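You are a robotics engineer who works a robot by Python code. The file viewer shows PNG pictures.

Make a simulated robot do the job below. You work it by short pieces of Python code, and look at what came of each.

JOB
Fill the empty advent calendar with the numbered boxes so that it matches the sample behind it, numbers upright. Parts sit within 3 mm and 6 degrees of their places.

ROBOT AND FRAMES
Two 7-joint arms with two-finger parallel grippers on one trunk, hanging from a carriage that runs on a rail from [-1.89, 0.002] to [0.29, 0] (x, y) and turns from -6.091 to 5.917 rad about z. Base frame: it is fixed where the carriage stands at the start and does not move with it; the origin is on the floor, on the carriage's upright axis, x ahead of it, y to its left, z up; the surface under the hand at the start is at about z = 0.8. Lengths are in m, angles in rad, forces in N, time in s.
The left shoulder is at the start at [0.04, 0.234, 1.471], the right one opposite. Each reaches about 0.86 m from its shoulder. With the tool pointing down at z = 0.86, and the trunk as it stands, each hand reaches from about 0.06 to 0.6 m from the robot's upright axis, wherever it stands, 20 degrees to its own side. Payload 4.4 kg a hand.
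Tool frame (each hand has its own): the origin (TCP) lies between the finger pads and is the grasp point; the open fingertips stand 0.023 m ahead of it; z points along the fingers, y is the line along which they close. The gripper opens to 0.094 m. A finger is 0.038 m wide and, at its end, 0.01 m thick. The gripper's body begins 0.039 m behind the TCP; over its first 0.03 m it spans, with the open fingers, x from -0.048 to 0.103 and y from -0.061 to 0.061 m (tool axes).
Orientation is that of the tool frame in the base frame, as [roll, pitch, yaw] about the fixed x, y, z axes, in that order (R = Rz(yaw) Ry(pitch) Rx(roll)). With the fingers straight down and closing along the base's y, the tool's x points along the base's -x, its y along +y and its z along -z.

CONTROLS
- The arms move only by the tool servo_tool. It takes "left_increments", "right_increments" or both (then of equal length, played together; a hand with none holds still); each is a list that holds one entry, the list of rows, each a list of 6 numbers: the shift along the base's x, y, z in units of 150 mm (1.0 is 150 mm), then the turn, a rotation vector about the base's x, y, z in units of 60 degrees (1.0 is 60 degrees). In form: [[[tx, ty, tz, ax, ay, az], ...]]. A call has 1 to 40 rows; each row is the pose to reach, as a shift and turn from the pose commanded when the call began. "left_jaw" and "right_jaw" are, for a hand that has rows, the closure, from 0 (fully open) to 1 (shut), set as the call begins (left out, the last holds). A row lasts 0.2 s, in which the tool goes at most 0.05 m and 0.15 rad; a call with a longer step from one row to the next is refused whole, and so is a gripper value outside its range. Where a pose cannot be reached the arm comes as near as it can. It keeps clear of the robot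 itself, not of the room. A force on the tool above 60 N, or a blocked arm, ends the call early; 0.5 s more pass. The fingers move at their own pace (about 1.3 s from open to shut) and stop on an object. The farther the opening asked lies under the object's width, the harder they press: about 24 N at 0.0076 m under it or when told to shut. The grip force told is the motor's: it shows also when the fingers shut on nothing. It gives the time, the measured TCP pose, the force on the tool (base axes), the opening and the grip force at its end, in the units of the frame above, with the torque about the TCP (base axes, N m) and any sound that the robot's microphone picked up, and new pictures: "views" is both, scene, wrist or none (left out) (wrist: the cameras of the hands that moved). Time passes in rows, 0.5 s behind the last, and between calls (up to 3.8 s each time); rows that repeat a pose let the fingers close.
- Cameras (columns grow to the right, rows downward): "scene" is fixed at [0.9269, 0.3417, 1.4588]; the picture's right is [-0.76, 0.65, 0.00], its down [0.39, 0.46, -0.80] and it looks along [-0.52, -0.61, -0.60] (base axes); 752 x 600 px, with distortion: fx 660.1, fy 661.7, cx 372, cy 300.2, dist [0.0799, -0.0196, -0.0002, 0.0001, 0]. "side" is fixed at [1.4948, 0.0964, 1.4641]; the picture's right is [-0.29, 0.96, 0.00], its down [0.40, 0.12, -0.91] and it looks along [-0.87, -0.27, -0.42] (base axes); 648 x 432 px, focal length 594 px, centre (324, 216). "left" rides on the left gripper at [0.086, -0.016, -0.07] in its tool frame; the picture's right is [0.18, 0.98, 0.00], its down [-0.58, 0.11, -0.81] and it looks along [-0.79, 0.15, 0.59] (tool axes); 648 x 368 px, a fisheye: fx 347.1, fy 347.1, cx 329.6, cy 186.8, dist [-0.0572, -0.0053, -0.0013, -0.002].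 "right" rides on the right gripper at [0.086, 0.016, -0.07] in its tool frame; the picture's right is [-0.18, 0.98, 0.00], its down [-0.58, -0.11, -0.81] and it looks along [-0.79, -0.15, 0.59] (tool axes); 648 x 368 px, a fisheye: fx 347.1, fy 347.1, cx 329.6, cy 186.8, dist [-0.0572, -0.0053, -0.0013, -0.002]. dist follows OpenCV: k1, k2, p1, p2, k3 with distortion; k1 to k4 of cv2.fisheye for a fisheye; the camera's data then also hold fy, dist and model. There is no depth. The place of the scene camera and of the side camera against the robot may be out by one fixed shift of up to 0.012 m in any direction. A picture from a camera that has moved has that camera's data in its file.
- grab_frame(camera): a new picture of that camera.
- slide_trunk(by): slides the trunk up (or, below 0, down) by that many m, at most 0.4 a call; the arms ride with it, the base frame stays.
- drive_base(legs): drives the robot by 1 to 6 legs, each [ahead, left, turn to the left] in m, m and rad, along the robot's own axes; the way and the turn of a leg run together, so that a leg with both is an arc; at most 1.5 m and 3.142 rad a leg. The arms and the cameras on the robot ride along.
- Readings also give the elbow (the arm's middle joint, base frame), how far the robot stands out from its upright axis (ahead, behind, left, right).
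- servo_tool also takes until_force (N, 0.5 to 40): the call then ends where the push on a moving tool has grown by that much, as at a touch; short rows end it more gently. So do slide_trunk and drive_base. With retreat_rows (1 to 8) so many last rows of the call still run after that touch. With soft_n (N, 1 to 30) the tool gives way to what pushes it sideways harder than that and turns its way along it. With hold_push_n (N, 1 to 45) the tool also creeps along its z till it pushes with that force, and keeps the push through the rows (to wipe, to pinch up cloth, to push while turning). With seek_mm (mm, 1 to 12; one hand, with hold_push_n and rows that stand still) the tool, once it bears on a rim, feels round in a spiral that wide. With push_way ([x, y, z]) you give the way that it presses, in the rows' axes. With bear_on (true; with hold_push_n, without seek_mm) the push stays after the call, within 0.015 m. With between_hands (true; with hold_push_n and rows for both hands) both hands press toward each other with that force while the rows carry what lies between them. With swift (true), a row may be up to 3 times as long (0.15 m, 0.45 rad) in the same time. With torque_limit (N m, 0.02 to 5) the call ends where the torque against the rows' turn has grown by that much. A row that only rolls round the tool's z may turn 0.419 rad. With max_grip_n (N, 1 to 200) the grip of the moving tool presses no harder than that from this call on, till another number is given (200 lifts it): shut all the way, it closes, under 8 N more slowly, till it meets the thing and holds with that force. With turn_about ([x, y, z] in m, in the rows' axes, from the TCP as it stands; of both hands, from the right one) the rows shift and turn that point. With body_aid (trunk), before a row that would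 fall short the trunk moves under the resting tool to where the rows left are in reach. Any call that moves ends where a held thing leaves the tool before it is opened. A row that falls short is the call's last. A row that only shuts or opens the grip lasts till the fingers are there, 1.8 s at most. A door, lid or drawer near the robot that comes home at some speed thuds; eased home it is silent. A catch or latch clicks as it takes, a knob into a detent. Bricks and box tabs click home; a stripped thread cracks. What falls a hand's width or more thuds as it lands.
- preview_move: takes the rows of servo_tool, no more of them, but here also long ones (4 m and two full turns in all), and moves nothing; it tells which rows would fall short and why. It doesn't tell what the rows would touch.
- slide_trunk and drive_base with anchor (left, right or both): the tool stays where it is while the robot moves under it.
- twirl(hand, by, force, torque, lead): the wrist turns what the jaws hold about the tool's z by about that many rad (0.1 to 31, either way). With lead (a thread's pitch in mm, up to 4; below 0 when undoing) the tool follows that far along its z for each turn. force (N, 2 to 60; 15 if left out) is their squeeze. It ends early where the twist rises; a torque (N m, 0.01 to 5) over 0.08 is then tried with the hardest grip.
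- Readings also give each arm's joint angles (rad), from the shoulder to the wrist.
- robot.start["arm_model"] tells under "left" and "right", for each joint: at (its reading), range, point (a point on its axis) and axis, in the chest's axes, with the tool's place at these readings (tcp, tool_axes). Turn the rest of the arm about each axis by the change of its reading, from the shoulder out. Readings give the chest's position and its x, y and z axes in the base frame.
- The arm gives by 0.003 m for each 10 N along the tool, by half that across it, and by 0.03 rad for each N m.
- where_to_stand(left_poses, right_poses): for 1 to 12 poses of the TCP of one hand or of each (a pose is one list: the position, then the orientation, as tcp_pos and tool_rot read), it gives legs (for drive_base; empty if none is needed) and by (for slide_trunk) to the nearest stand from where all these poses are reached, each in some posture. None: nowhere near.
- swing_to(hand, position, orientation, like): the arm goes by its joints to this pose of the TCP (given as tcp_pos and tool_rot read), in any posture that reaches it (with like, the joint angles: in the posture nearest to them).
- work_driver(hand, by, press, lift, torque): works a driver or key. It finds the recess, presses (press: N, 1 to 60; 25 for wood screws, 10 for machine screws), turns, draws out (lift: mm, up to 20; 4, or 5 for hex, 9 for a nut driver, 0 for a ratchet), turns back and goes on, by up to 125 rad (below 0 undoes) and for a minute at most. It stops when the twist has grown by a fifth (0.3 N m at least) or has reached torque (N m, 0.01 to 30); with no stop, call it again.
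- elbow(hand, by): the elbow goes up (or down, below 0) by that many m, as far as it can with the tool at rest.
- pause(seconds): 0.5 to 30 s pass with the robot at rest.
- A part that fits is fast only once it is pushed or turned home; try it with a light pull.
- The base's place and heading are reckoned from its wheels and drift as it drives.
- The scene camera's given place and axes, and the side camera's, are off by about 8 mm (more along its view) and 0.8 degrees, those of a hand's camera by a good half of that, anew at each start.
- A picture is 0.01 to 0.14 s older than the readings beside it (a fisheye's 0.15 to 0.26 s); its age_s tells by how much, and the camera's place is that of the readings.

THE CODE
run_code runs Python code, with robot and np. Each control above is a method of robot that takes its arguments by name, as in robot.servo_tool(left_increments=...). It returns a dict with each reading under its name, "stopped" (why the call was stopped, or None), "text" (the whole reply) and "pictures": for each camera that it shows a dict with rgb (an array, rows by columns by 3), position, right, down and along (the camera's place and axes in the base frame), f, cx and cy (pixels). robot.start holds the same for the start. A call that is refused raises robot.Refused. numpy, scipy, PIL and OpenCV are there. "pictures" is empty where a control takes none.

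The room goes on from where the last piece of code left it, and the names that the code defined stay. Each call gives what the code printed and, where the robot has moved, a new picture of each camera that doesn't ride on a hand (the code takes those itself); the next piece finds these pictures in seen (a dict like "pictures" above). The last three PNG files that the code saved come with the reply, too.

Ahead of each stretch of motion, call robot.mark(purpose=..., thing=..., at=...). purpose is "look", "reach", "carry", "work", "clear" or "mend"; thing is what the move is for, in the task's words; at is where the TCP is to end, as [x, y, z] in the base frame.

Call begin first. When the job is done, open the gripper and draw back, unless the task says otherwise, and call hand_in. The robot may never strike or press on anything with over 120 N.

Request:
begin()

```text
The code runs in /workdir/runs/start0.
clock: 0.0
left_tcp_pos: [0.443, 0.0729, 1.0567]
left_tool_rot: [3.141, -0.001, -3.141]
left_force: [-0.1, 0.0, 0.7]
left_wrist_torque: [0.02, 0.0, -0.01]
left_opening: 0.094
left_finger_force: 0.0
left_joint angles: [0.225, -0.115, -0.347, 1.733, -0.033, -1.984, 0.351]
left_elbow: [0.1489, 0.1815, 1.1161]
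right_tcp_pos: [0.3775, -0.336, 1.0614]
right_tool_rot: [3.141, -0.001, -3.141]
right_force: [-0.5, -0.1, -0.4]
right_wrist_torque: [-0.02, -0.01, 0.03]
right_opening: 0.0939
right_finger_force: 0.0
right_joint angles: [-0.003, 0.305, 0.068, 2.009, 0.339, -2.004, 0.075]
right_elbow: [0.0688, -0.3488, 1.1125]
trunk travel left (down, up): [-0.608, 0.162]
robot x, y, heading: [-0.0028, 0.003, -0.004]
stands out: [0.493, 0.094, 0.298, 0.412]
chest position: [-0.0001, -0.0003, 1.4717]
chest axes: [[1.0, 0.0, 0.0], [0.0, 1.0, 0.0], [0.0, 0.0, 1.0]]
at 0 s; pictures: scene, side
```

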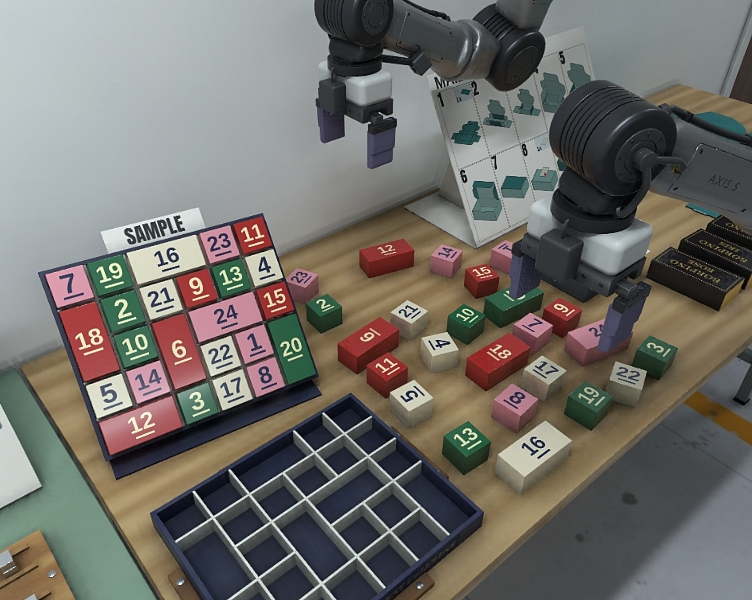

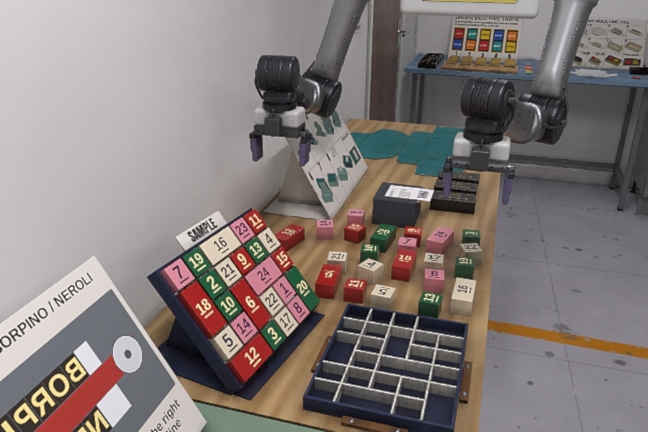

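```python
import cv2, json, os
from PIL import Image
print(robot.start.keys())
P0={}
for c in ['scene','side','left','right']:
    r=robot.grab_frame(camera=c)
    p=r['pictures'][c]
    P0[c]=p
    print(c,{k:(v if k!='rgb' else v.shape) for k,v in p.items()})
def save(img,name,s=1):
    im=Image.fromarray(np.asarray(img).astype(np.uint8))
    if s!=1: im=im.resize((int(im.width*s),int(im.height*s)),Image.LANCZOS)
    im.save(name)
save(P0['scene']['rgb'],'scene0.png',2)
save(P0['left']['rgb'],'left0.png',2)
save(P0['right']['rgb'],'right0.png',2)
print(json.dumps(robot.start['arm_model'],default=str))
print(os.getcwd())
```

```text
dict_keys(['stopped', 'text', 'clock', 'left_tcp_pos', 'left_tool_rot', 'left_force', 'left_wrist_torque', 'left_opening', 'left_finger_force', 'left_joint angles', 'left_elbow', 'right_tcp_pos', 'right_tool_rot', 'right_force', 'right_wrist_torque', 'right_opening', 'right_finger_force', 'right_joint angles', 'right_elbow', 'trunk travel left (down, up)', 'robot x, y, heading', 'stands out', 'chest position', 'chest axes', 'pictures', 'arm_model'])
scene {'position': array([0.9269, 0.3417, 1.4588]), 'right': array([-0.76  ,  0.6499,  0.    ]), 'down': array([ 0.3913,  0.4577, -0.7984]), 'along': array([-0.5188, -0.6068, -0.6022]), 'f': 660.1, 'cx': 372.0, 'cy': 300.2, 'fy': 661.7, 'dist': array([ 0.0799, -0.0196, -0.0002,  0.0001,  0.    ]), 'model': 'radial', 'age_s': 0.093, 'rgb': (600, 752, 3)}
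side {'position': array([1.4948, 0.0964, 1.4641]), 'right': array([-0.2944,  0.9557,  0.    ]), 'down': array([ 0.4002,  0.1233, -0.9081]), 'along': array([-0.8678, -0.2673, -0.4188]), 'f': 593.5, 'cx': 324.0, 'cy': 216.0, 'age_s': 0.105, 'rgb': (432, 648, 3)}
left {'position': array([0.3568, 0.0575, 1.1271]), 'right': array([-0.1835,  0.983 ,  0.0014]), 'down': array([0.5826, 0.1076, 0.8056]), 'along': array([ 0.7918,  0.1487, -0.5924]), 'f': 347.1, 'cx': 329.6, 'cy': 186.8, 'fy': 347.1, 'dist': array([-0.0572, -0.0053, -0.0013, -0.002 ]), 'model': 'fisheye', 'age_s': 0.207, 'rgb': (368, 648, 3)}
right {'position': array([ 0.2923, -0.3197,  1.1331]), 'right': array([0.1842, 0.9829, 0.0012]), 'down': array([ 0.5821, -0.11  ,  0.8056]), 'along': array([ 0.792 , -0.1477, -0.5924]), 'f': 347.1, 'cx': 329.6, 'cy': 186.8, 'fy': 347.1, 'dist': array([-0.0572, -0.0053, -0.0013, -0.002 ]), 'model': 'fisheye', 'age_s': 0.205, 'rgb': (368, 648, 3)}
{"left": {"at": [0.22462, -0.11589, -0.34697, 1.73259, -0.03334, -1.98374, 0.35081], "range": [[-1.15192, 2.96706], [-0.40143, 2.56563], [-2.56563, 2.56563], [0.03491, 2.51327], [-2.86234, 2.86234], [-2.00713, 2.00713], [-3.00197, 3.00197]], "point": [[0.04, 0.1614, 0.0], [0.04, 0.2344, 0.0], [0.0649, 0.2214, -0.1088], [0.1513, 0.1805, -0.3549], [0.2523, 0.1424, -0.3418], [0.4428, 0.0728, -0.2531], [0.4427, 0.0728, -0.3081]], "axis": [[0.0, -1.0, 0.0], [0.9749, 0.0, 0.2228], [-0.2213, 0.1157, 0.9683], [-0.3557, -0.9341, 0.0303], [-0.8605, 0.3146, -0.4007], [-0.3433, -0.9392, -0.0002], [0.0006, -0.0005, 1.0]], "slides": [false, false, false, false, false, false, false], "tcp": [0.4427, 0.0729, -0.4151], "tool_axes": [[-1.0, -0.0004, 0.0006], [-0.0004, 1.0, 0.0005], [-0.0006, 0.0005, -1.0]]}, "right": {"at": [-0.00384, 0.30613, 0.06842, 2.00818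, 0.33772, -2.00311, 0.07575], "range": [[-1.15192, 2.96706], [-0.40143, 2.56563], [-2.56563, 2.56563], [0.03491, 2.51327], [-2.86234, 2.86234], [-2.00713, 2.00713], [-3.00197, 3.00197]], "point": [[0.04, -0.1614, 0.0], [0.04, -0.2343, 0.0], [0.0396, -0.2682, -0.1071], [0.0698, -0.3492, -0.3565], [0.1773, -0.3515, -0.3397], [0.3776, -0.3363, -0.2469], [0.3776, -0.3363, -0.3019]], "axis": [[0.0, -1.0, 0.0], [-1.0, 0.0, 0.0038], [-0.0036, -0.3014, -0.9535], [-0.0672, -0.9513, 0.3009], [0.9054, 0.0686, 0.4191], [0.0756, -0.9971, 0.0], [0.0, 0.0, -1.0]], "slides": [false, false, false, false, false, false, false], "tcp": [0.3776, -0.3363, -0.4089], "tool_axes": [[-1.0, 0.0001, 0.0], [0.0001, 1.0, 0.0], [0.0, 0.0, -1.0]]}}
/workdir/runs/start0
at 0 s; pictures: scene0.png, left0.png, right0.png
```

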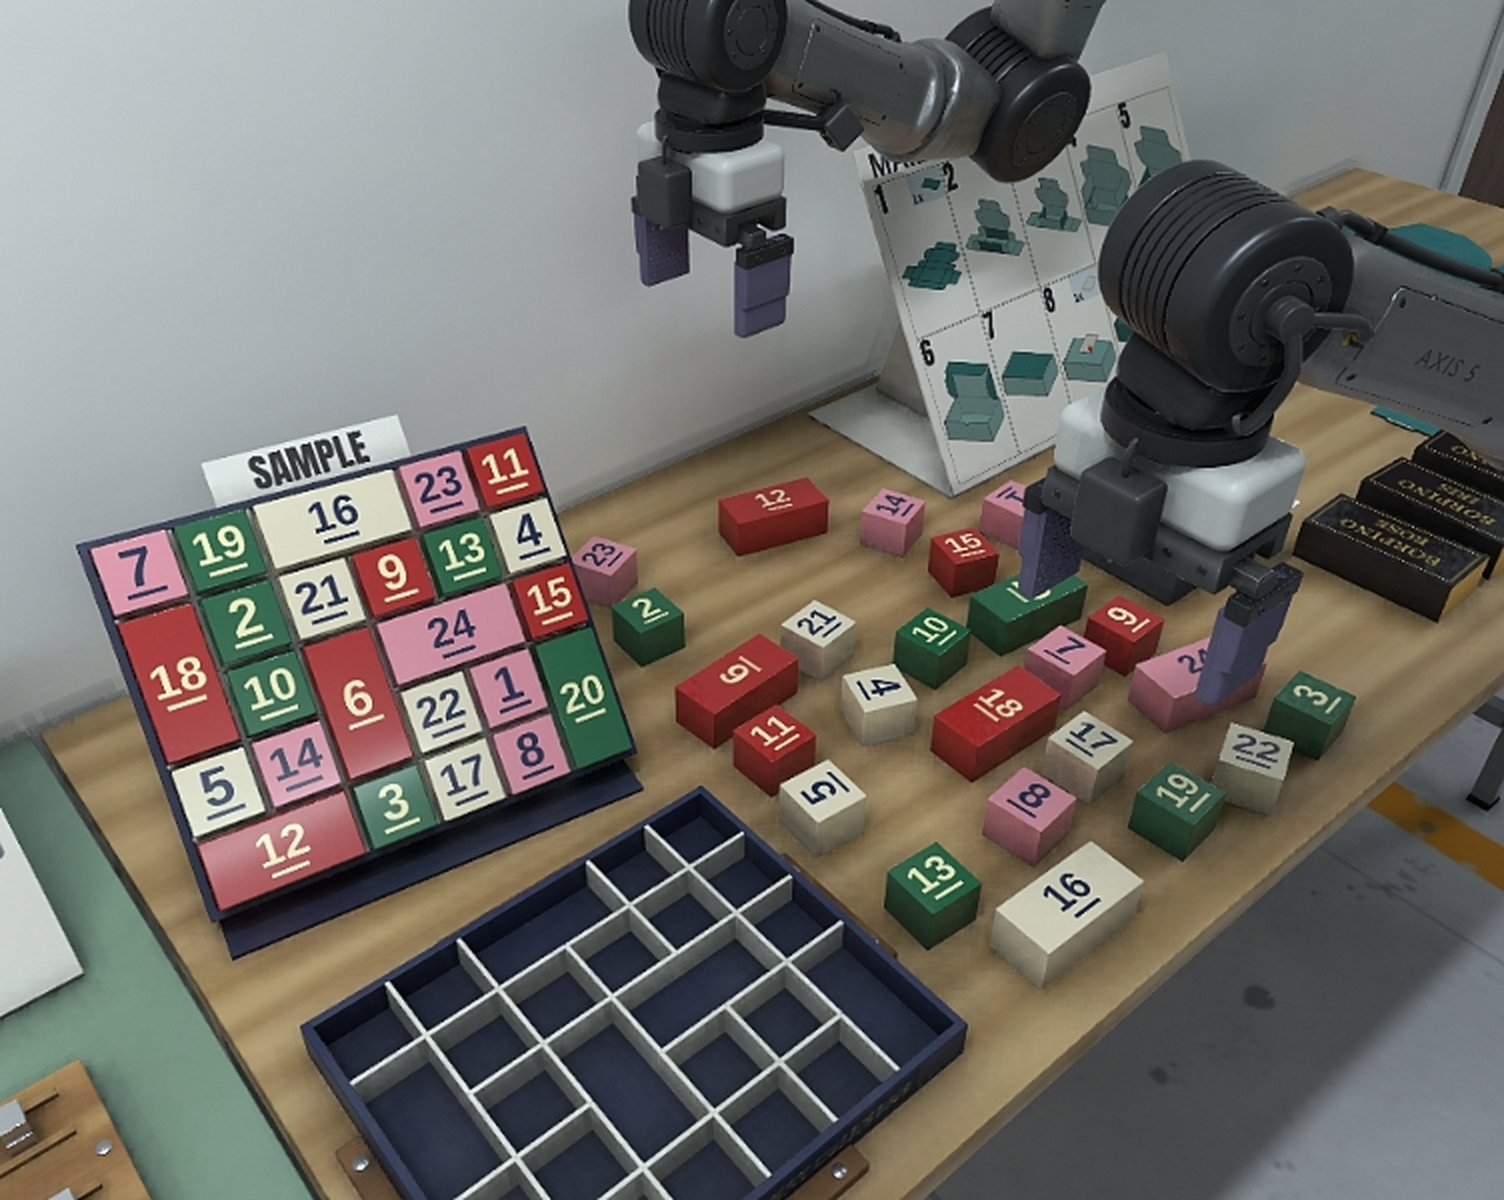

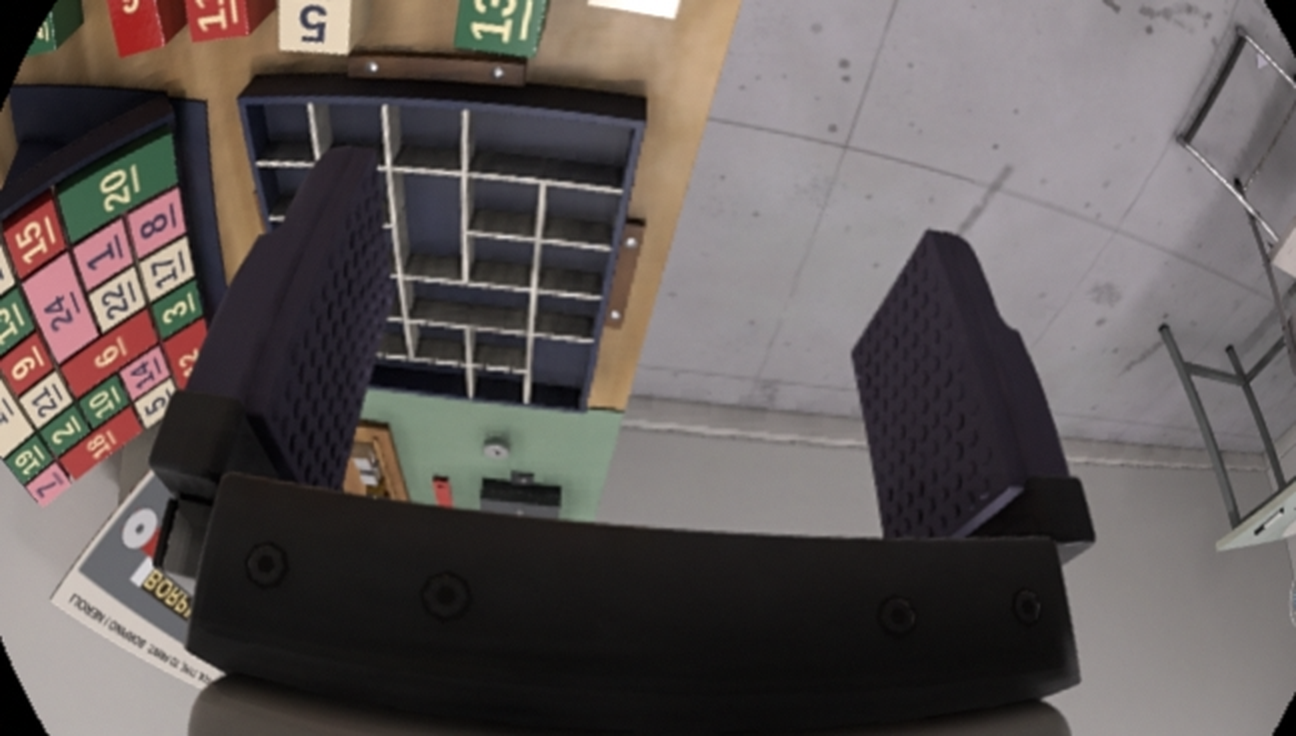

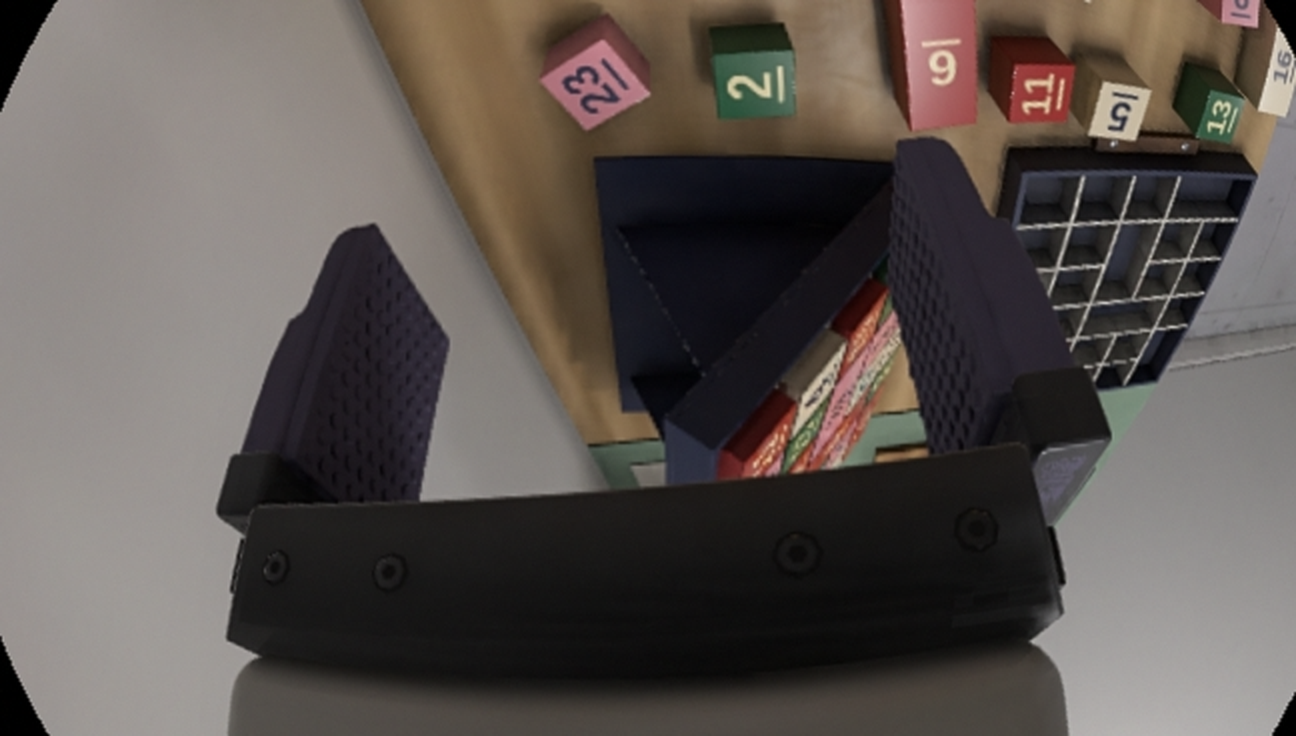

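```python
from scipy.spatial.transform import Rotation as Rot
from scipy.optimize import least_squares
def camR(p): 
    R=np.array([p['right'],p['down'],p['along']],float)
    u,s,vt=np.linalg.svd(R); return u@vt
def Kof(p): return np.array([[p['f'],0,p['cx']],[0,p.get('fy',p['f']),p['cy']],[0,0,1.]])
def proj(p,X):
    X=np.atleast_2d(np.asarray(X,float))
    Xc=(X-p['position'])@camR(p).T
    m=p.get('model')
    fx=p['f'];fy=p.get('fy',fx)
    if m=='fisheye':
        r=np.hypot(Xc[:,0],Xc[:,1]); th=np.arctan2(r,Xc[:,2]); k=p['dist']
        td=th*(1+k[0]*th**2+k[1]*th**4+k[2]*th**6+k[3]*th**8)
        s=td/np.maximum(r,1e-12)
        return np.c_[fx*Xc[:,0]*s+p['cx'],fy*Xc[:,1]*s+p['cy']]
    x=Xc[:,0]/Xc[:,2];y=Xc[:,1]/Xc[:,2]
    if m=='radial':
        k1,k2,p1,p2,k3=p['dist'];r2=x*x+y*y;d=1+k1*r2+k2*r2**2+k3*r2**3
        x,y=x*d+2*p1*x*y+p2*(r2+2*x*x),y*d+p1*(r2+2*y*y)+2*p2*x*y
    return np.c_[fx*x+p['cx'],fy*y+p['cy']]
def rays(p,uv):
    uv=np.atleast_2d(np.asarray(uv,float));m=p.get('model');fx=p['f'];fy=p.get('fy',fx)
    x=(uv[:,0]-p['cx'])/fx;y=(uv[:,1]-p['cy'])/fy
    if m=='fisheye':
        td=np.hypot(x,y);th=td.copy();k=p['dist']
        for i in range(20):
            f=th*(1+k[0]*th**2+k[1]*th**4+k[2]*th**6+k[3]*th**8)-td
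            df=1+3*k[0]*th**2+5*k[1]*th**4+7*k[2]*th**6+9*k[3]*th**8
            th-=f/df
        s=np.sin(th)/np.maximum(td,1e-12)
        d=np.c_[x*s,y*s,np.cos(th)]
    else:
        if m=='radial':
            q=cv2.undistortPoints(uv.reshape(-1,1,2),Kof(p),np.array(p['dist'],float)).reshape(-1,2);x,y=q[:,0],q[:,1]
        d=np.c_[x,y,np.ones(len(x))];d/=np.linalg.norm(d,axis=1)[:,None]
    return d@camR(p)
def onz(p,uv,z):
    d=rays(p,uv);t=(z-p['position'][2])/d[:,2];return p['position']+d*t[:,None]
def tri(ps,uvs):
    A=np.zeros((3,3));b=np.zeros(3)
    for p,uv in zip(ps,uvs):
        d=rays(p,uv)[0];M=np.eye(3)-np.outer(d,d);A+=M;b+=M@p['position']
    X=np.linalg.solve(A,b)
    return X,[np.round(proj(p,X)[0]-np.array(uv),1) for p,uv in zip(ps,uvs)]
def ortho(p,z,x0,x1,y0,y1,res=0.0005):
    # image: right = -x... (view from +y side: up=-y, right=-x)
    xs=np.arange(x1,x0,-res);ys=np.arange(y0,y1,res)
    XX,YY=np.meshgrid(xs,ys)
    uv=proj(p,np.c_[XX.ravel(),YY.ravel(),np.full(XX.size,z)]).astype(np.float32)
    return cv2.remap(p['rgb'],uv[:,0].reshape(XX.shape),uv[:,1].reshape(XX.shape),cv2.INTER_CUBIC)
def crop(p,x0,y0,x1,y1,s,name,grid=20):
    img=p['rgb'] if isinstance(p,dict) else p
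    c=cv2.resize(np.ascontiguousarray(img[y0:y1,x0:x1]),None,fx=s,fy=s,interpolation=cv2.INTER_CUBIC)
    if grid:
        for x in range((x0//grid+1)*grid,x1,grid):
            X=int((x-x0+.5)*s);cv2.line(c,(X,0),(X,8),(255,255,0),1);cv2.putText(c,str(x),(X-12,20),0,.4,(255,255,0),1)
        for y in range((y0//grid+1)*grid,y1,grid):
            Y=int((y-y0+.5)*s);cv2.line(c,(0,Y),(8,Y),(255,255,0),1);cv2.putText(c,str(y),(10,Y+4),0,.4,(255,255,0),1)
    Image.fromarray(c).save(name)
def avg(cam,n=8):
    ps=[robot.grab_frame(camera=cam)['pictures'][cam] for i in range(n)]
    p=dict(ps[-1]);p['rgb']=np.mean([q['rgb'] for q in ps],0).round().astype(np.uint8);return p
for c in P0: P0[c]=avg(c,6)
crop(P0['side'],260,180,500,432,5,'side_c.png')
crop(P0['scene'],130,370,510,600,4,'scene_cal.png')
crop(P0['scene'],270,220,700,510,3.5,'scene_box.png')
```

```text
at 0 s; pictures: side_c.png, scene_cal.png, scene_box.png
```

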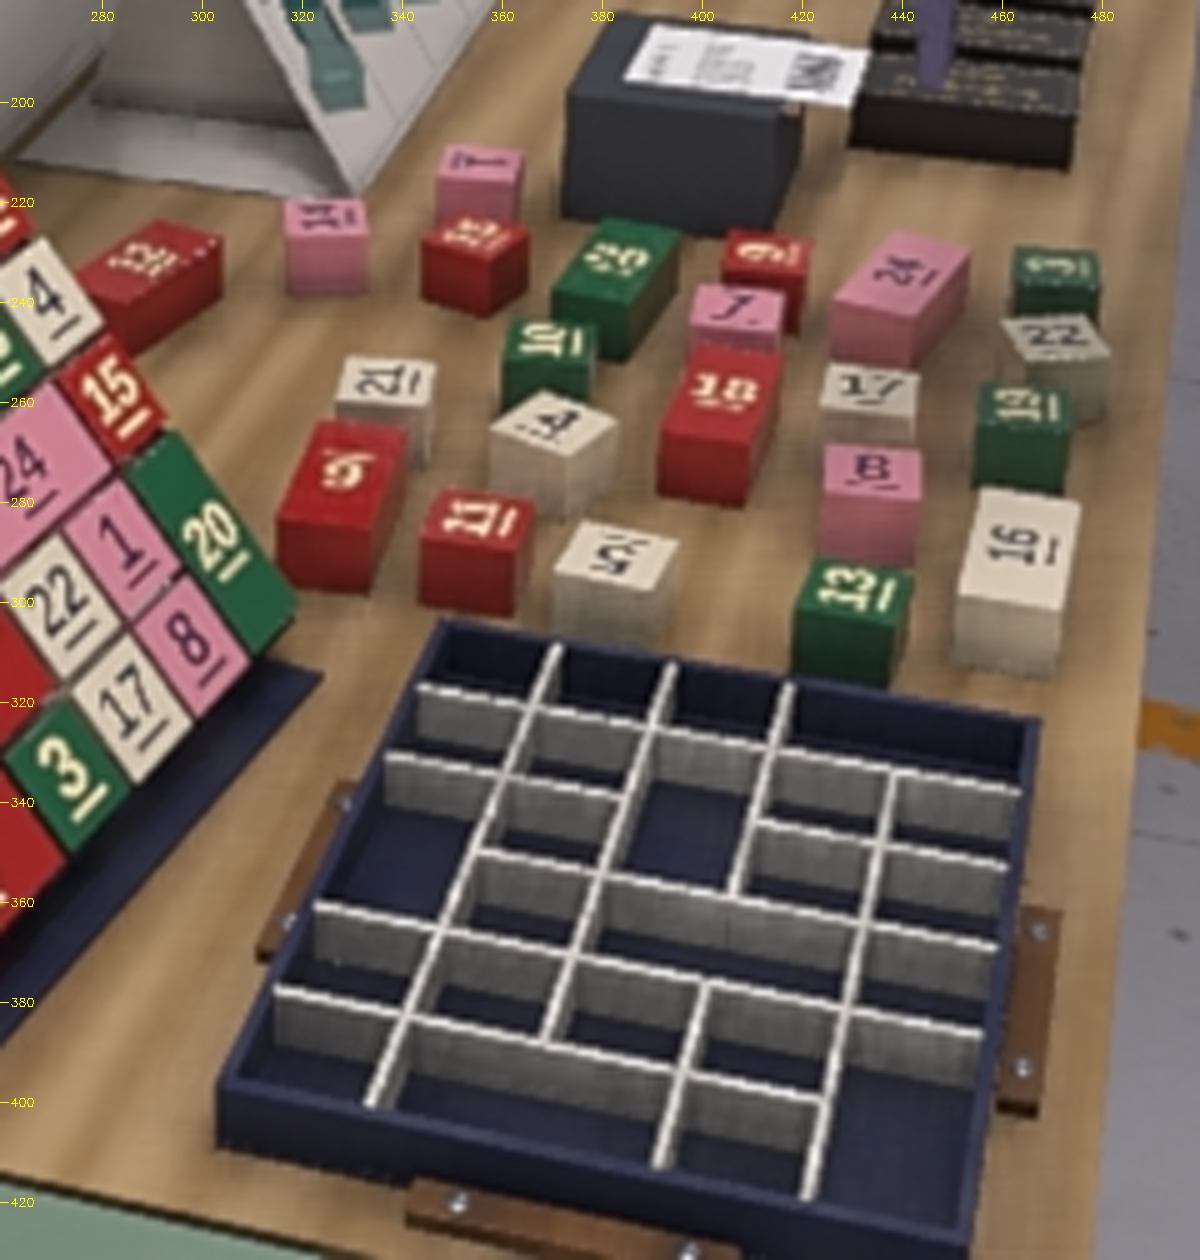

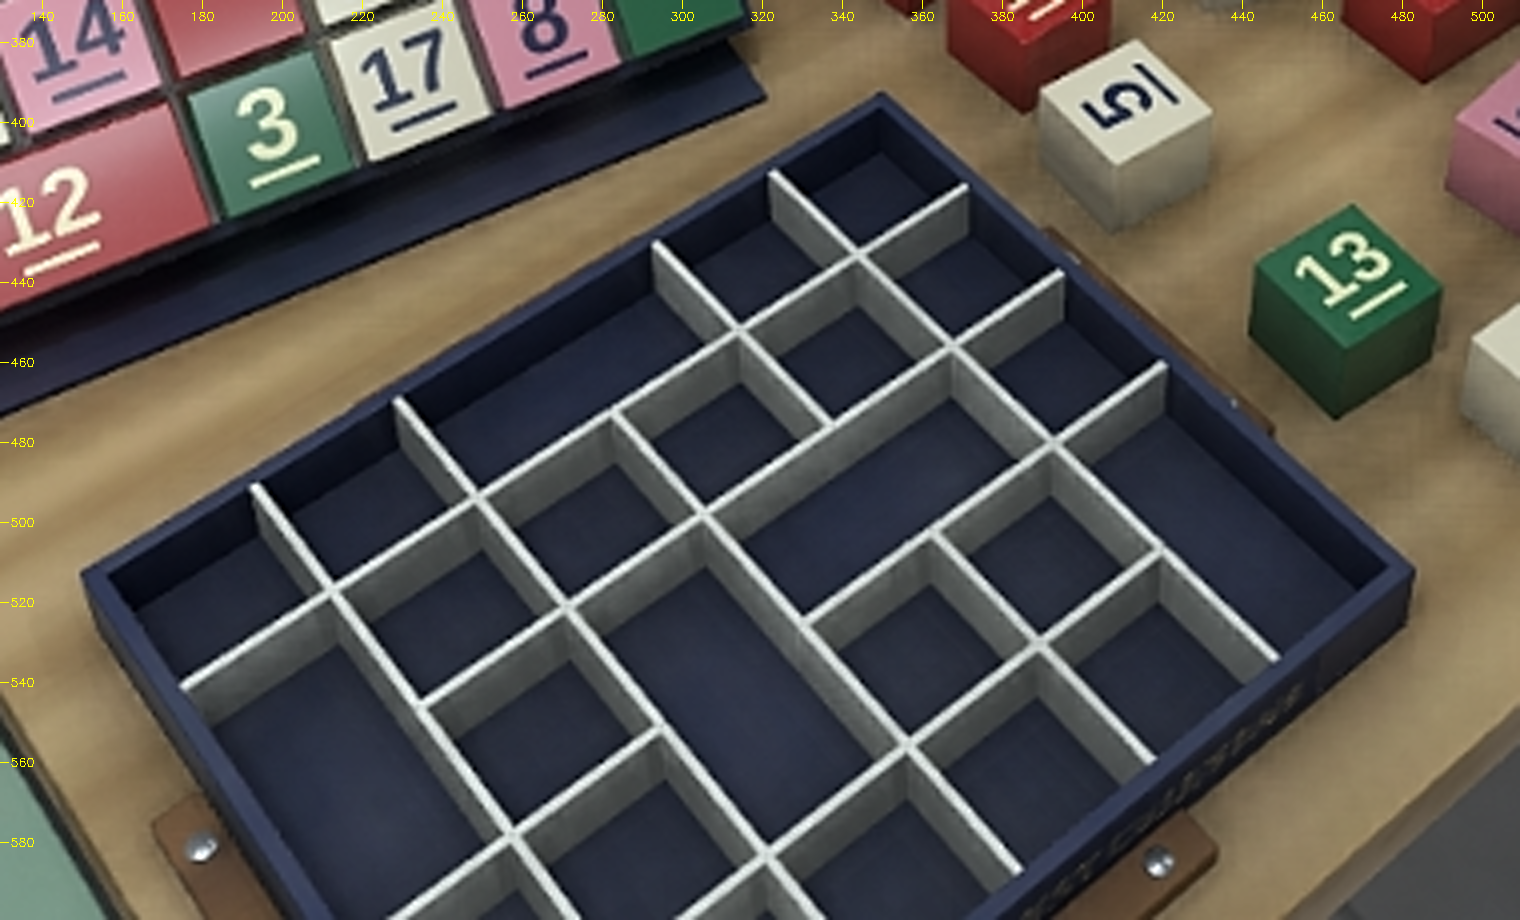

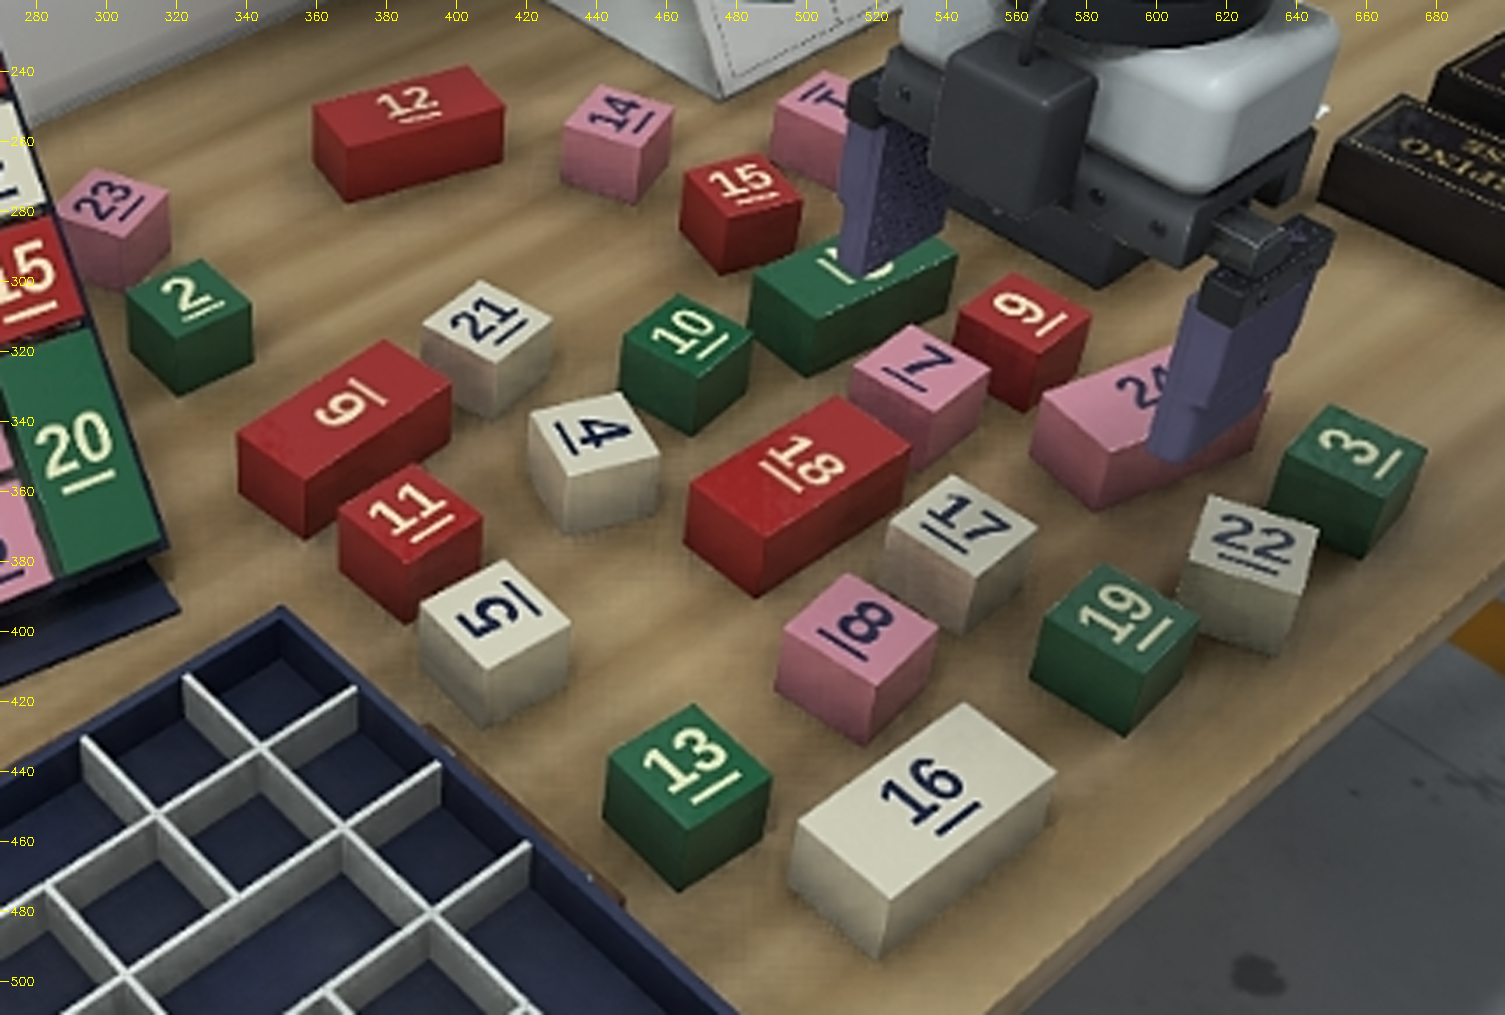

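```python
crop(P0['left'],0,0,360,230,4,'l_c.png')
crop(P0['right'],250,0,648,230,4,'r_c.png')
crop(P0['scene'],20,190,340,490,4,'sample.png')
```

```text
at 0 s; pictures: l_c.png, r_c.png, sample.png
```

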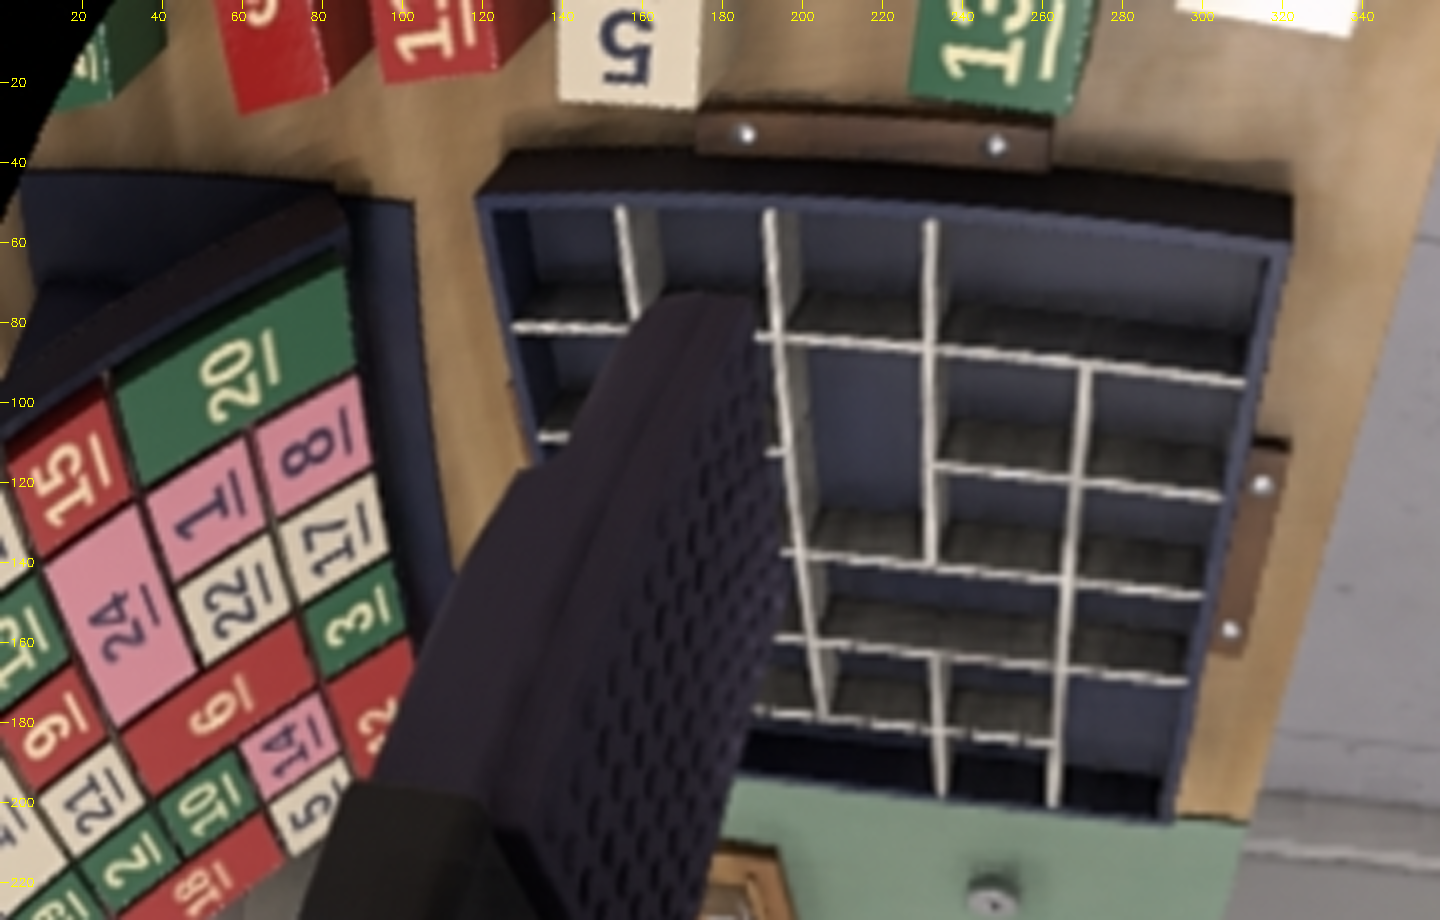

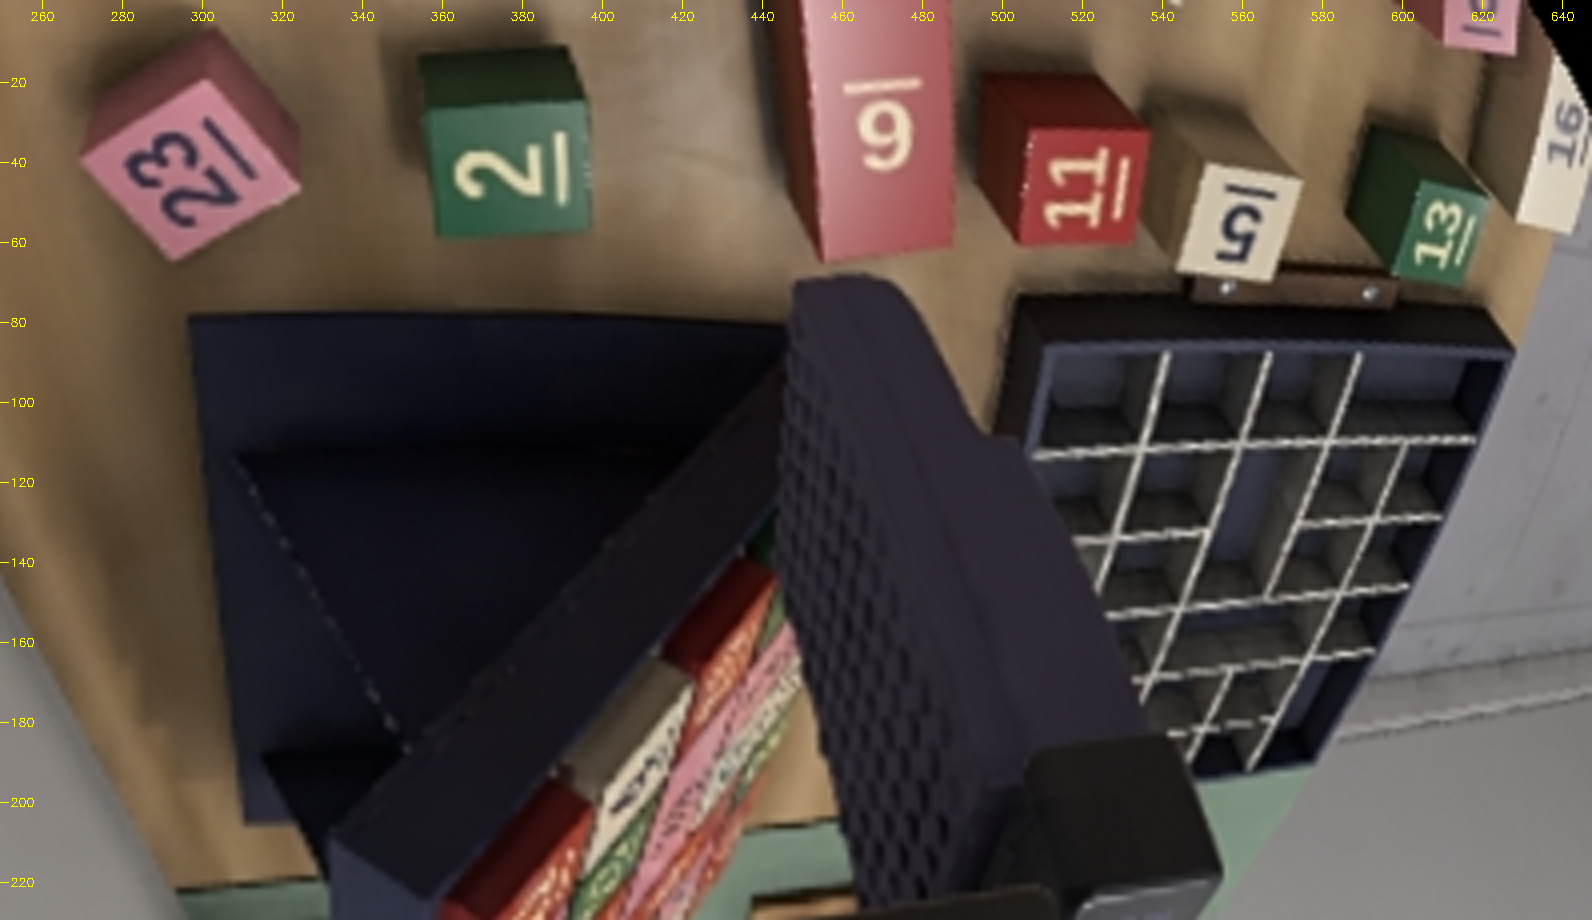

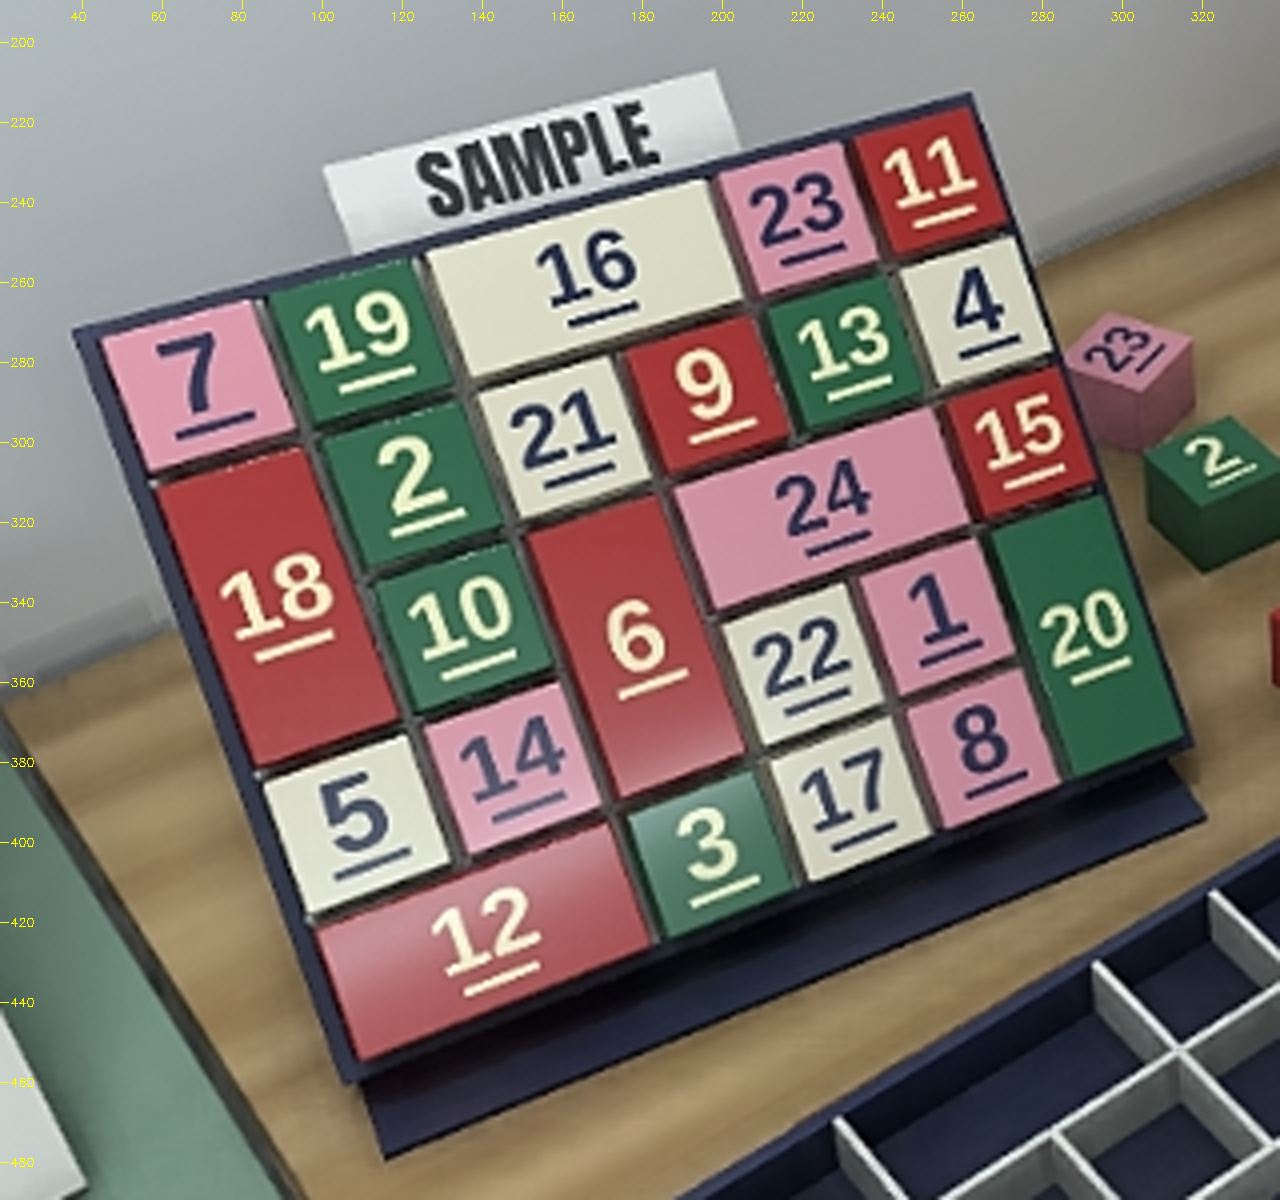

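```python
def uncrop(d,x0,y0,s): return {k:np.array([x0+(v[0]+.5)/s-.5,y0+(v[1]+.5)/s-.5]) for k,v in d.items()}
G={}
G['scene']=uncrop({(1,1):(331,592),(2,1):(477,497),(3,1):(615,412),(4,1):(740,331),(5,1):(859,254),(2,2):(567,605),(3,2):(705,513),(4,2):(833,427),(5,2):(952,346),(1,2):(421,708),(1,3):(511,835),(2,3):(661,728),(3,3):(804,624),(4,3):(934,532),(5,3):(1053,443),(2,4):(766,855),(3,4):(907,745),(4,4):(1039,644),(5,4):(1160,550)},130,370,4)
G['side']=uncrop({(5,1):(529,707),(5,2):(650,728),(5,3):(773,748),(5,4):(893,770),(4,1):(503,778),(4,2):(625,798),(4,3):(756,822),(4,4):(881,843),(3,1):(474,852),(3,2):(602,875),(3,3):(734,897),(3,4):(869,922),(2,1):(441,929),(2,2):(575,955),(2,3):(706,982),(2,4):(847,1008),(1,1):(409,1016),(1,2):(546,1043),(1,3):(684,1072),(1,4):(826,1101)},260,180,5)
G['left']=uncrop({(5,2):(777,337),(5,3):(930,348),(5,4):(1085,365),(4,3):(931,465),(4,4):(1076,482),(3,2):(797,552),(3,3):(932,566),(3,4):(1068,580),(2,2):(812,640),(2,3):(935,654),(2,4):(1061,668),(1,2):(824,717),(1,3):(939,730),(1,4):(1056,742)},0,0,4)
G['right']=uncrop({(5,1):(1145,448),(5,2):(1241,443),(5,3):(1329,440),(5,4):(1406,440),(4,1):(1116,537),(4,2):(1210,532),(4,3):(1298,526),(4,4):(1373,521),(3,2):(1182,607),(3,3):(1267,599),(3,4):(1341,592),(2,2):(1155,676),(2,3):(1232,669),(2,4):(1308,660)},250,0,4)
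def adj(p,d):
    q=dict(p);q['position']=np.array(p['position'])+d[:3];R=camR(p)@Rot.from_rotvec(d[3:6]).as_matrix().T
    q['right'],q['down'],q['along']=R;return q
def gridpt(g,i,j,dz=0):
    cx,cy,z,a,px,py=g;c,s=np.cos(a),np.sin(a)
    u=-(np.asarray(i,float)-3)*px;v=(np.asarray(j,float)-2.5)*py
    return np.stack([cx+c*u-s*v,cy+s*u+c*v,z+dz+0*u],-1)
cams=['scene','side','left','right']
def res(x):
    g=x[:6];r=[]
    for k,c in enumerate(cams):
        d=x[6+6*k:12+6*k].copy();sp,sr=(0.005,np.radians(.5)) if k<2 else (0.003,np.radians(.3))
        r+=list(d[:3]/sp)+list(d[3:]/sr)
        if k<2:d[:3]+=x[30:33]
        q=adj(P0[c],d);ij=np.array(list(G[c].keys()));uv=np.array(list(G[c].values()))
        r+=list(((proj(q,gridpt(g,ij[:,0],ij[:,1]))-uv)/0.4).ravel())
    r+=list(x[30:33]/0.006)
    return np.array(r)
x0=np.r_[0.65,-0.05,0.82,0,0.045,0.045,np.zeros(27)]
s=least_squares(res,x0);x=s.x
C=np.linalg.inv(s.jac.T@s.jac)
print(np.round(x[:6],4),np.round(np.sqrt(np.diag(C))[:6],4),s.cost)
for k,c in enumerate(cams):print(c,np.round(x[6+6*k:9+6*k]*1e3,1),np.round(np.degrees(x[9+6*k:12+6*k]),2))
print(x[30:33])
g0=x[:6].copy();Q0={}
for k,c in enumerate(cams):
    d=x[6+6*k:12+6*k].copy()
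    if k<2:d[:3]+=x[30:33]
    Q0[c]=adj(P0[c],d)
    ij=np.array(list(G[c].keys()));uv=np.array(list(G[c].values()))
    print(c,np.abs(proj(Q0[c],gridpt(g0,ij[:,0],ij[:,1]))-uv).max())
U=lambda X,x0,y0,s:np.array([x0+(X[0]+.5)/s-.5,y0+(X[1]+.5)/s-.5])
# box 13, 5 corners
sb=lambda X:U(X,270,220,3.5); sd=lambda X:U(X,260,180,5); lf=lambda X:U(X,0,0,4); rt=lambda X:U(X,250,0,4)
print(tri([Q0['scene'],Q0['side'],Q0['left'],Q0['right']],[sb((490,671)),sd((660,593)),lf((697,108)),rt((1270,282))]))
print(tri([Q0['scene'],Q0['side'],Q0['left'],Q0['right']],[sb((419,602)),sd((553,580)),lf((559,100)),rt((1178,272))]))
print(tri([Q0['scene'],Q0['side'],Q0['left']],[sb((892,898)),sd((1064,609)),lf((1347,38))]))
print(tri([Q0['scene'],Q0['side']],[sb((879,959)),sd((1053,676))]))
print(tri([Q0['scene'],Q0['side']],[sb((797,824)),sd((957,593))]))
print(tri([Q0['scene'],Q0['side']],[sb((1057,772)),sd((1081,502))]))
print(tri([Q0['scene'],Q0['side']],[sb((964,702)),sd((984,489))]))
```

```text
[ 0.6847 -0.0267  0.8261 -0.0021  0.0443  0.0444] [0.0027 0.0024 0.0031 0.0032 0.0003 0.0003] 43.863216956234425
scene [-6.7 -1.5 -6.5] [ 0.69 -0.31  0.35]
side [ 4.7 -1.5  1. ] [ 0.03  0.26 -0.68]
left [ 0.5  1.5 -2.4] [ 0.04 -0.19  0.18]
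right [ 0.2 -0.5  4.3] [ 0.09 -0.27 -0.03]
[-0.00290954 -0.00427117 -0.00796259]
scene 0.5761155453698734
side 0.8083331378769003
left 0.8768469133894996
right 0.5206381416705881
(array([ 0.51702277, -0.06293917,  0.83416684]), [array([-0.3,  0.5]), array([-1.3, -0.3]), array([1.2, 0.2]), array([ 1.1, -0.5])])
(array([ 0.51442582, -0.10377375,  0.83335471]), [array([-0.3,  1.3]), array([-0.2, -1.3]), array([0.8, 0.4]), array([-0.7, -0.7])])
(array([0.48359324, 0.09002853, 0.83408398]), [array([0.2, 0.5]), array([-0.4, -0.2]), array([0.5, 0.1])])
(array([0.48336743, 0.0897536 , 0.80284872]), [array([0. , 0.2]), array([-0.1, -0.1])])
(array([0.4836615 , 0.05036444, 0.83354962]), [array([-0. , -0.1]), array([0. , 0.1])])
(array([0.4011722 , 0.09218101, 0.83497472]), [array([0.1, 0.2]), array([-0.1, -0.1])])
(array([0.3995241 , 0.05289035, 0.83389604]), [array([0.1, 0.5]), array([-0.2, -0.2])])
at 0 s; pictures: none, as the robot has not moved
```

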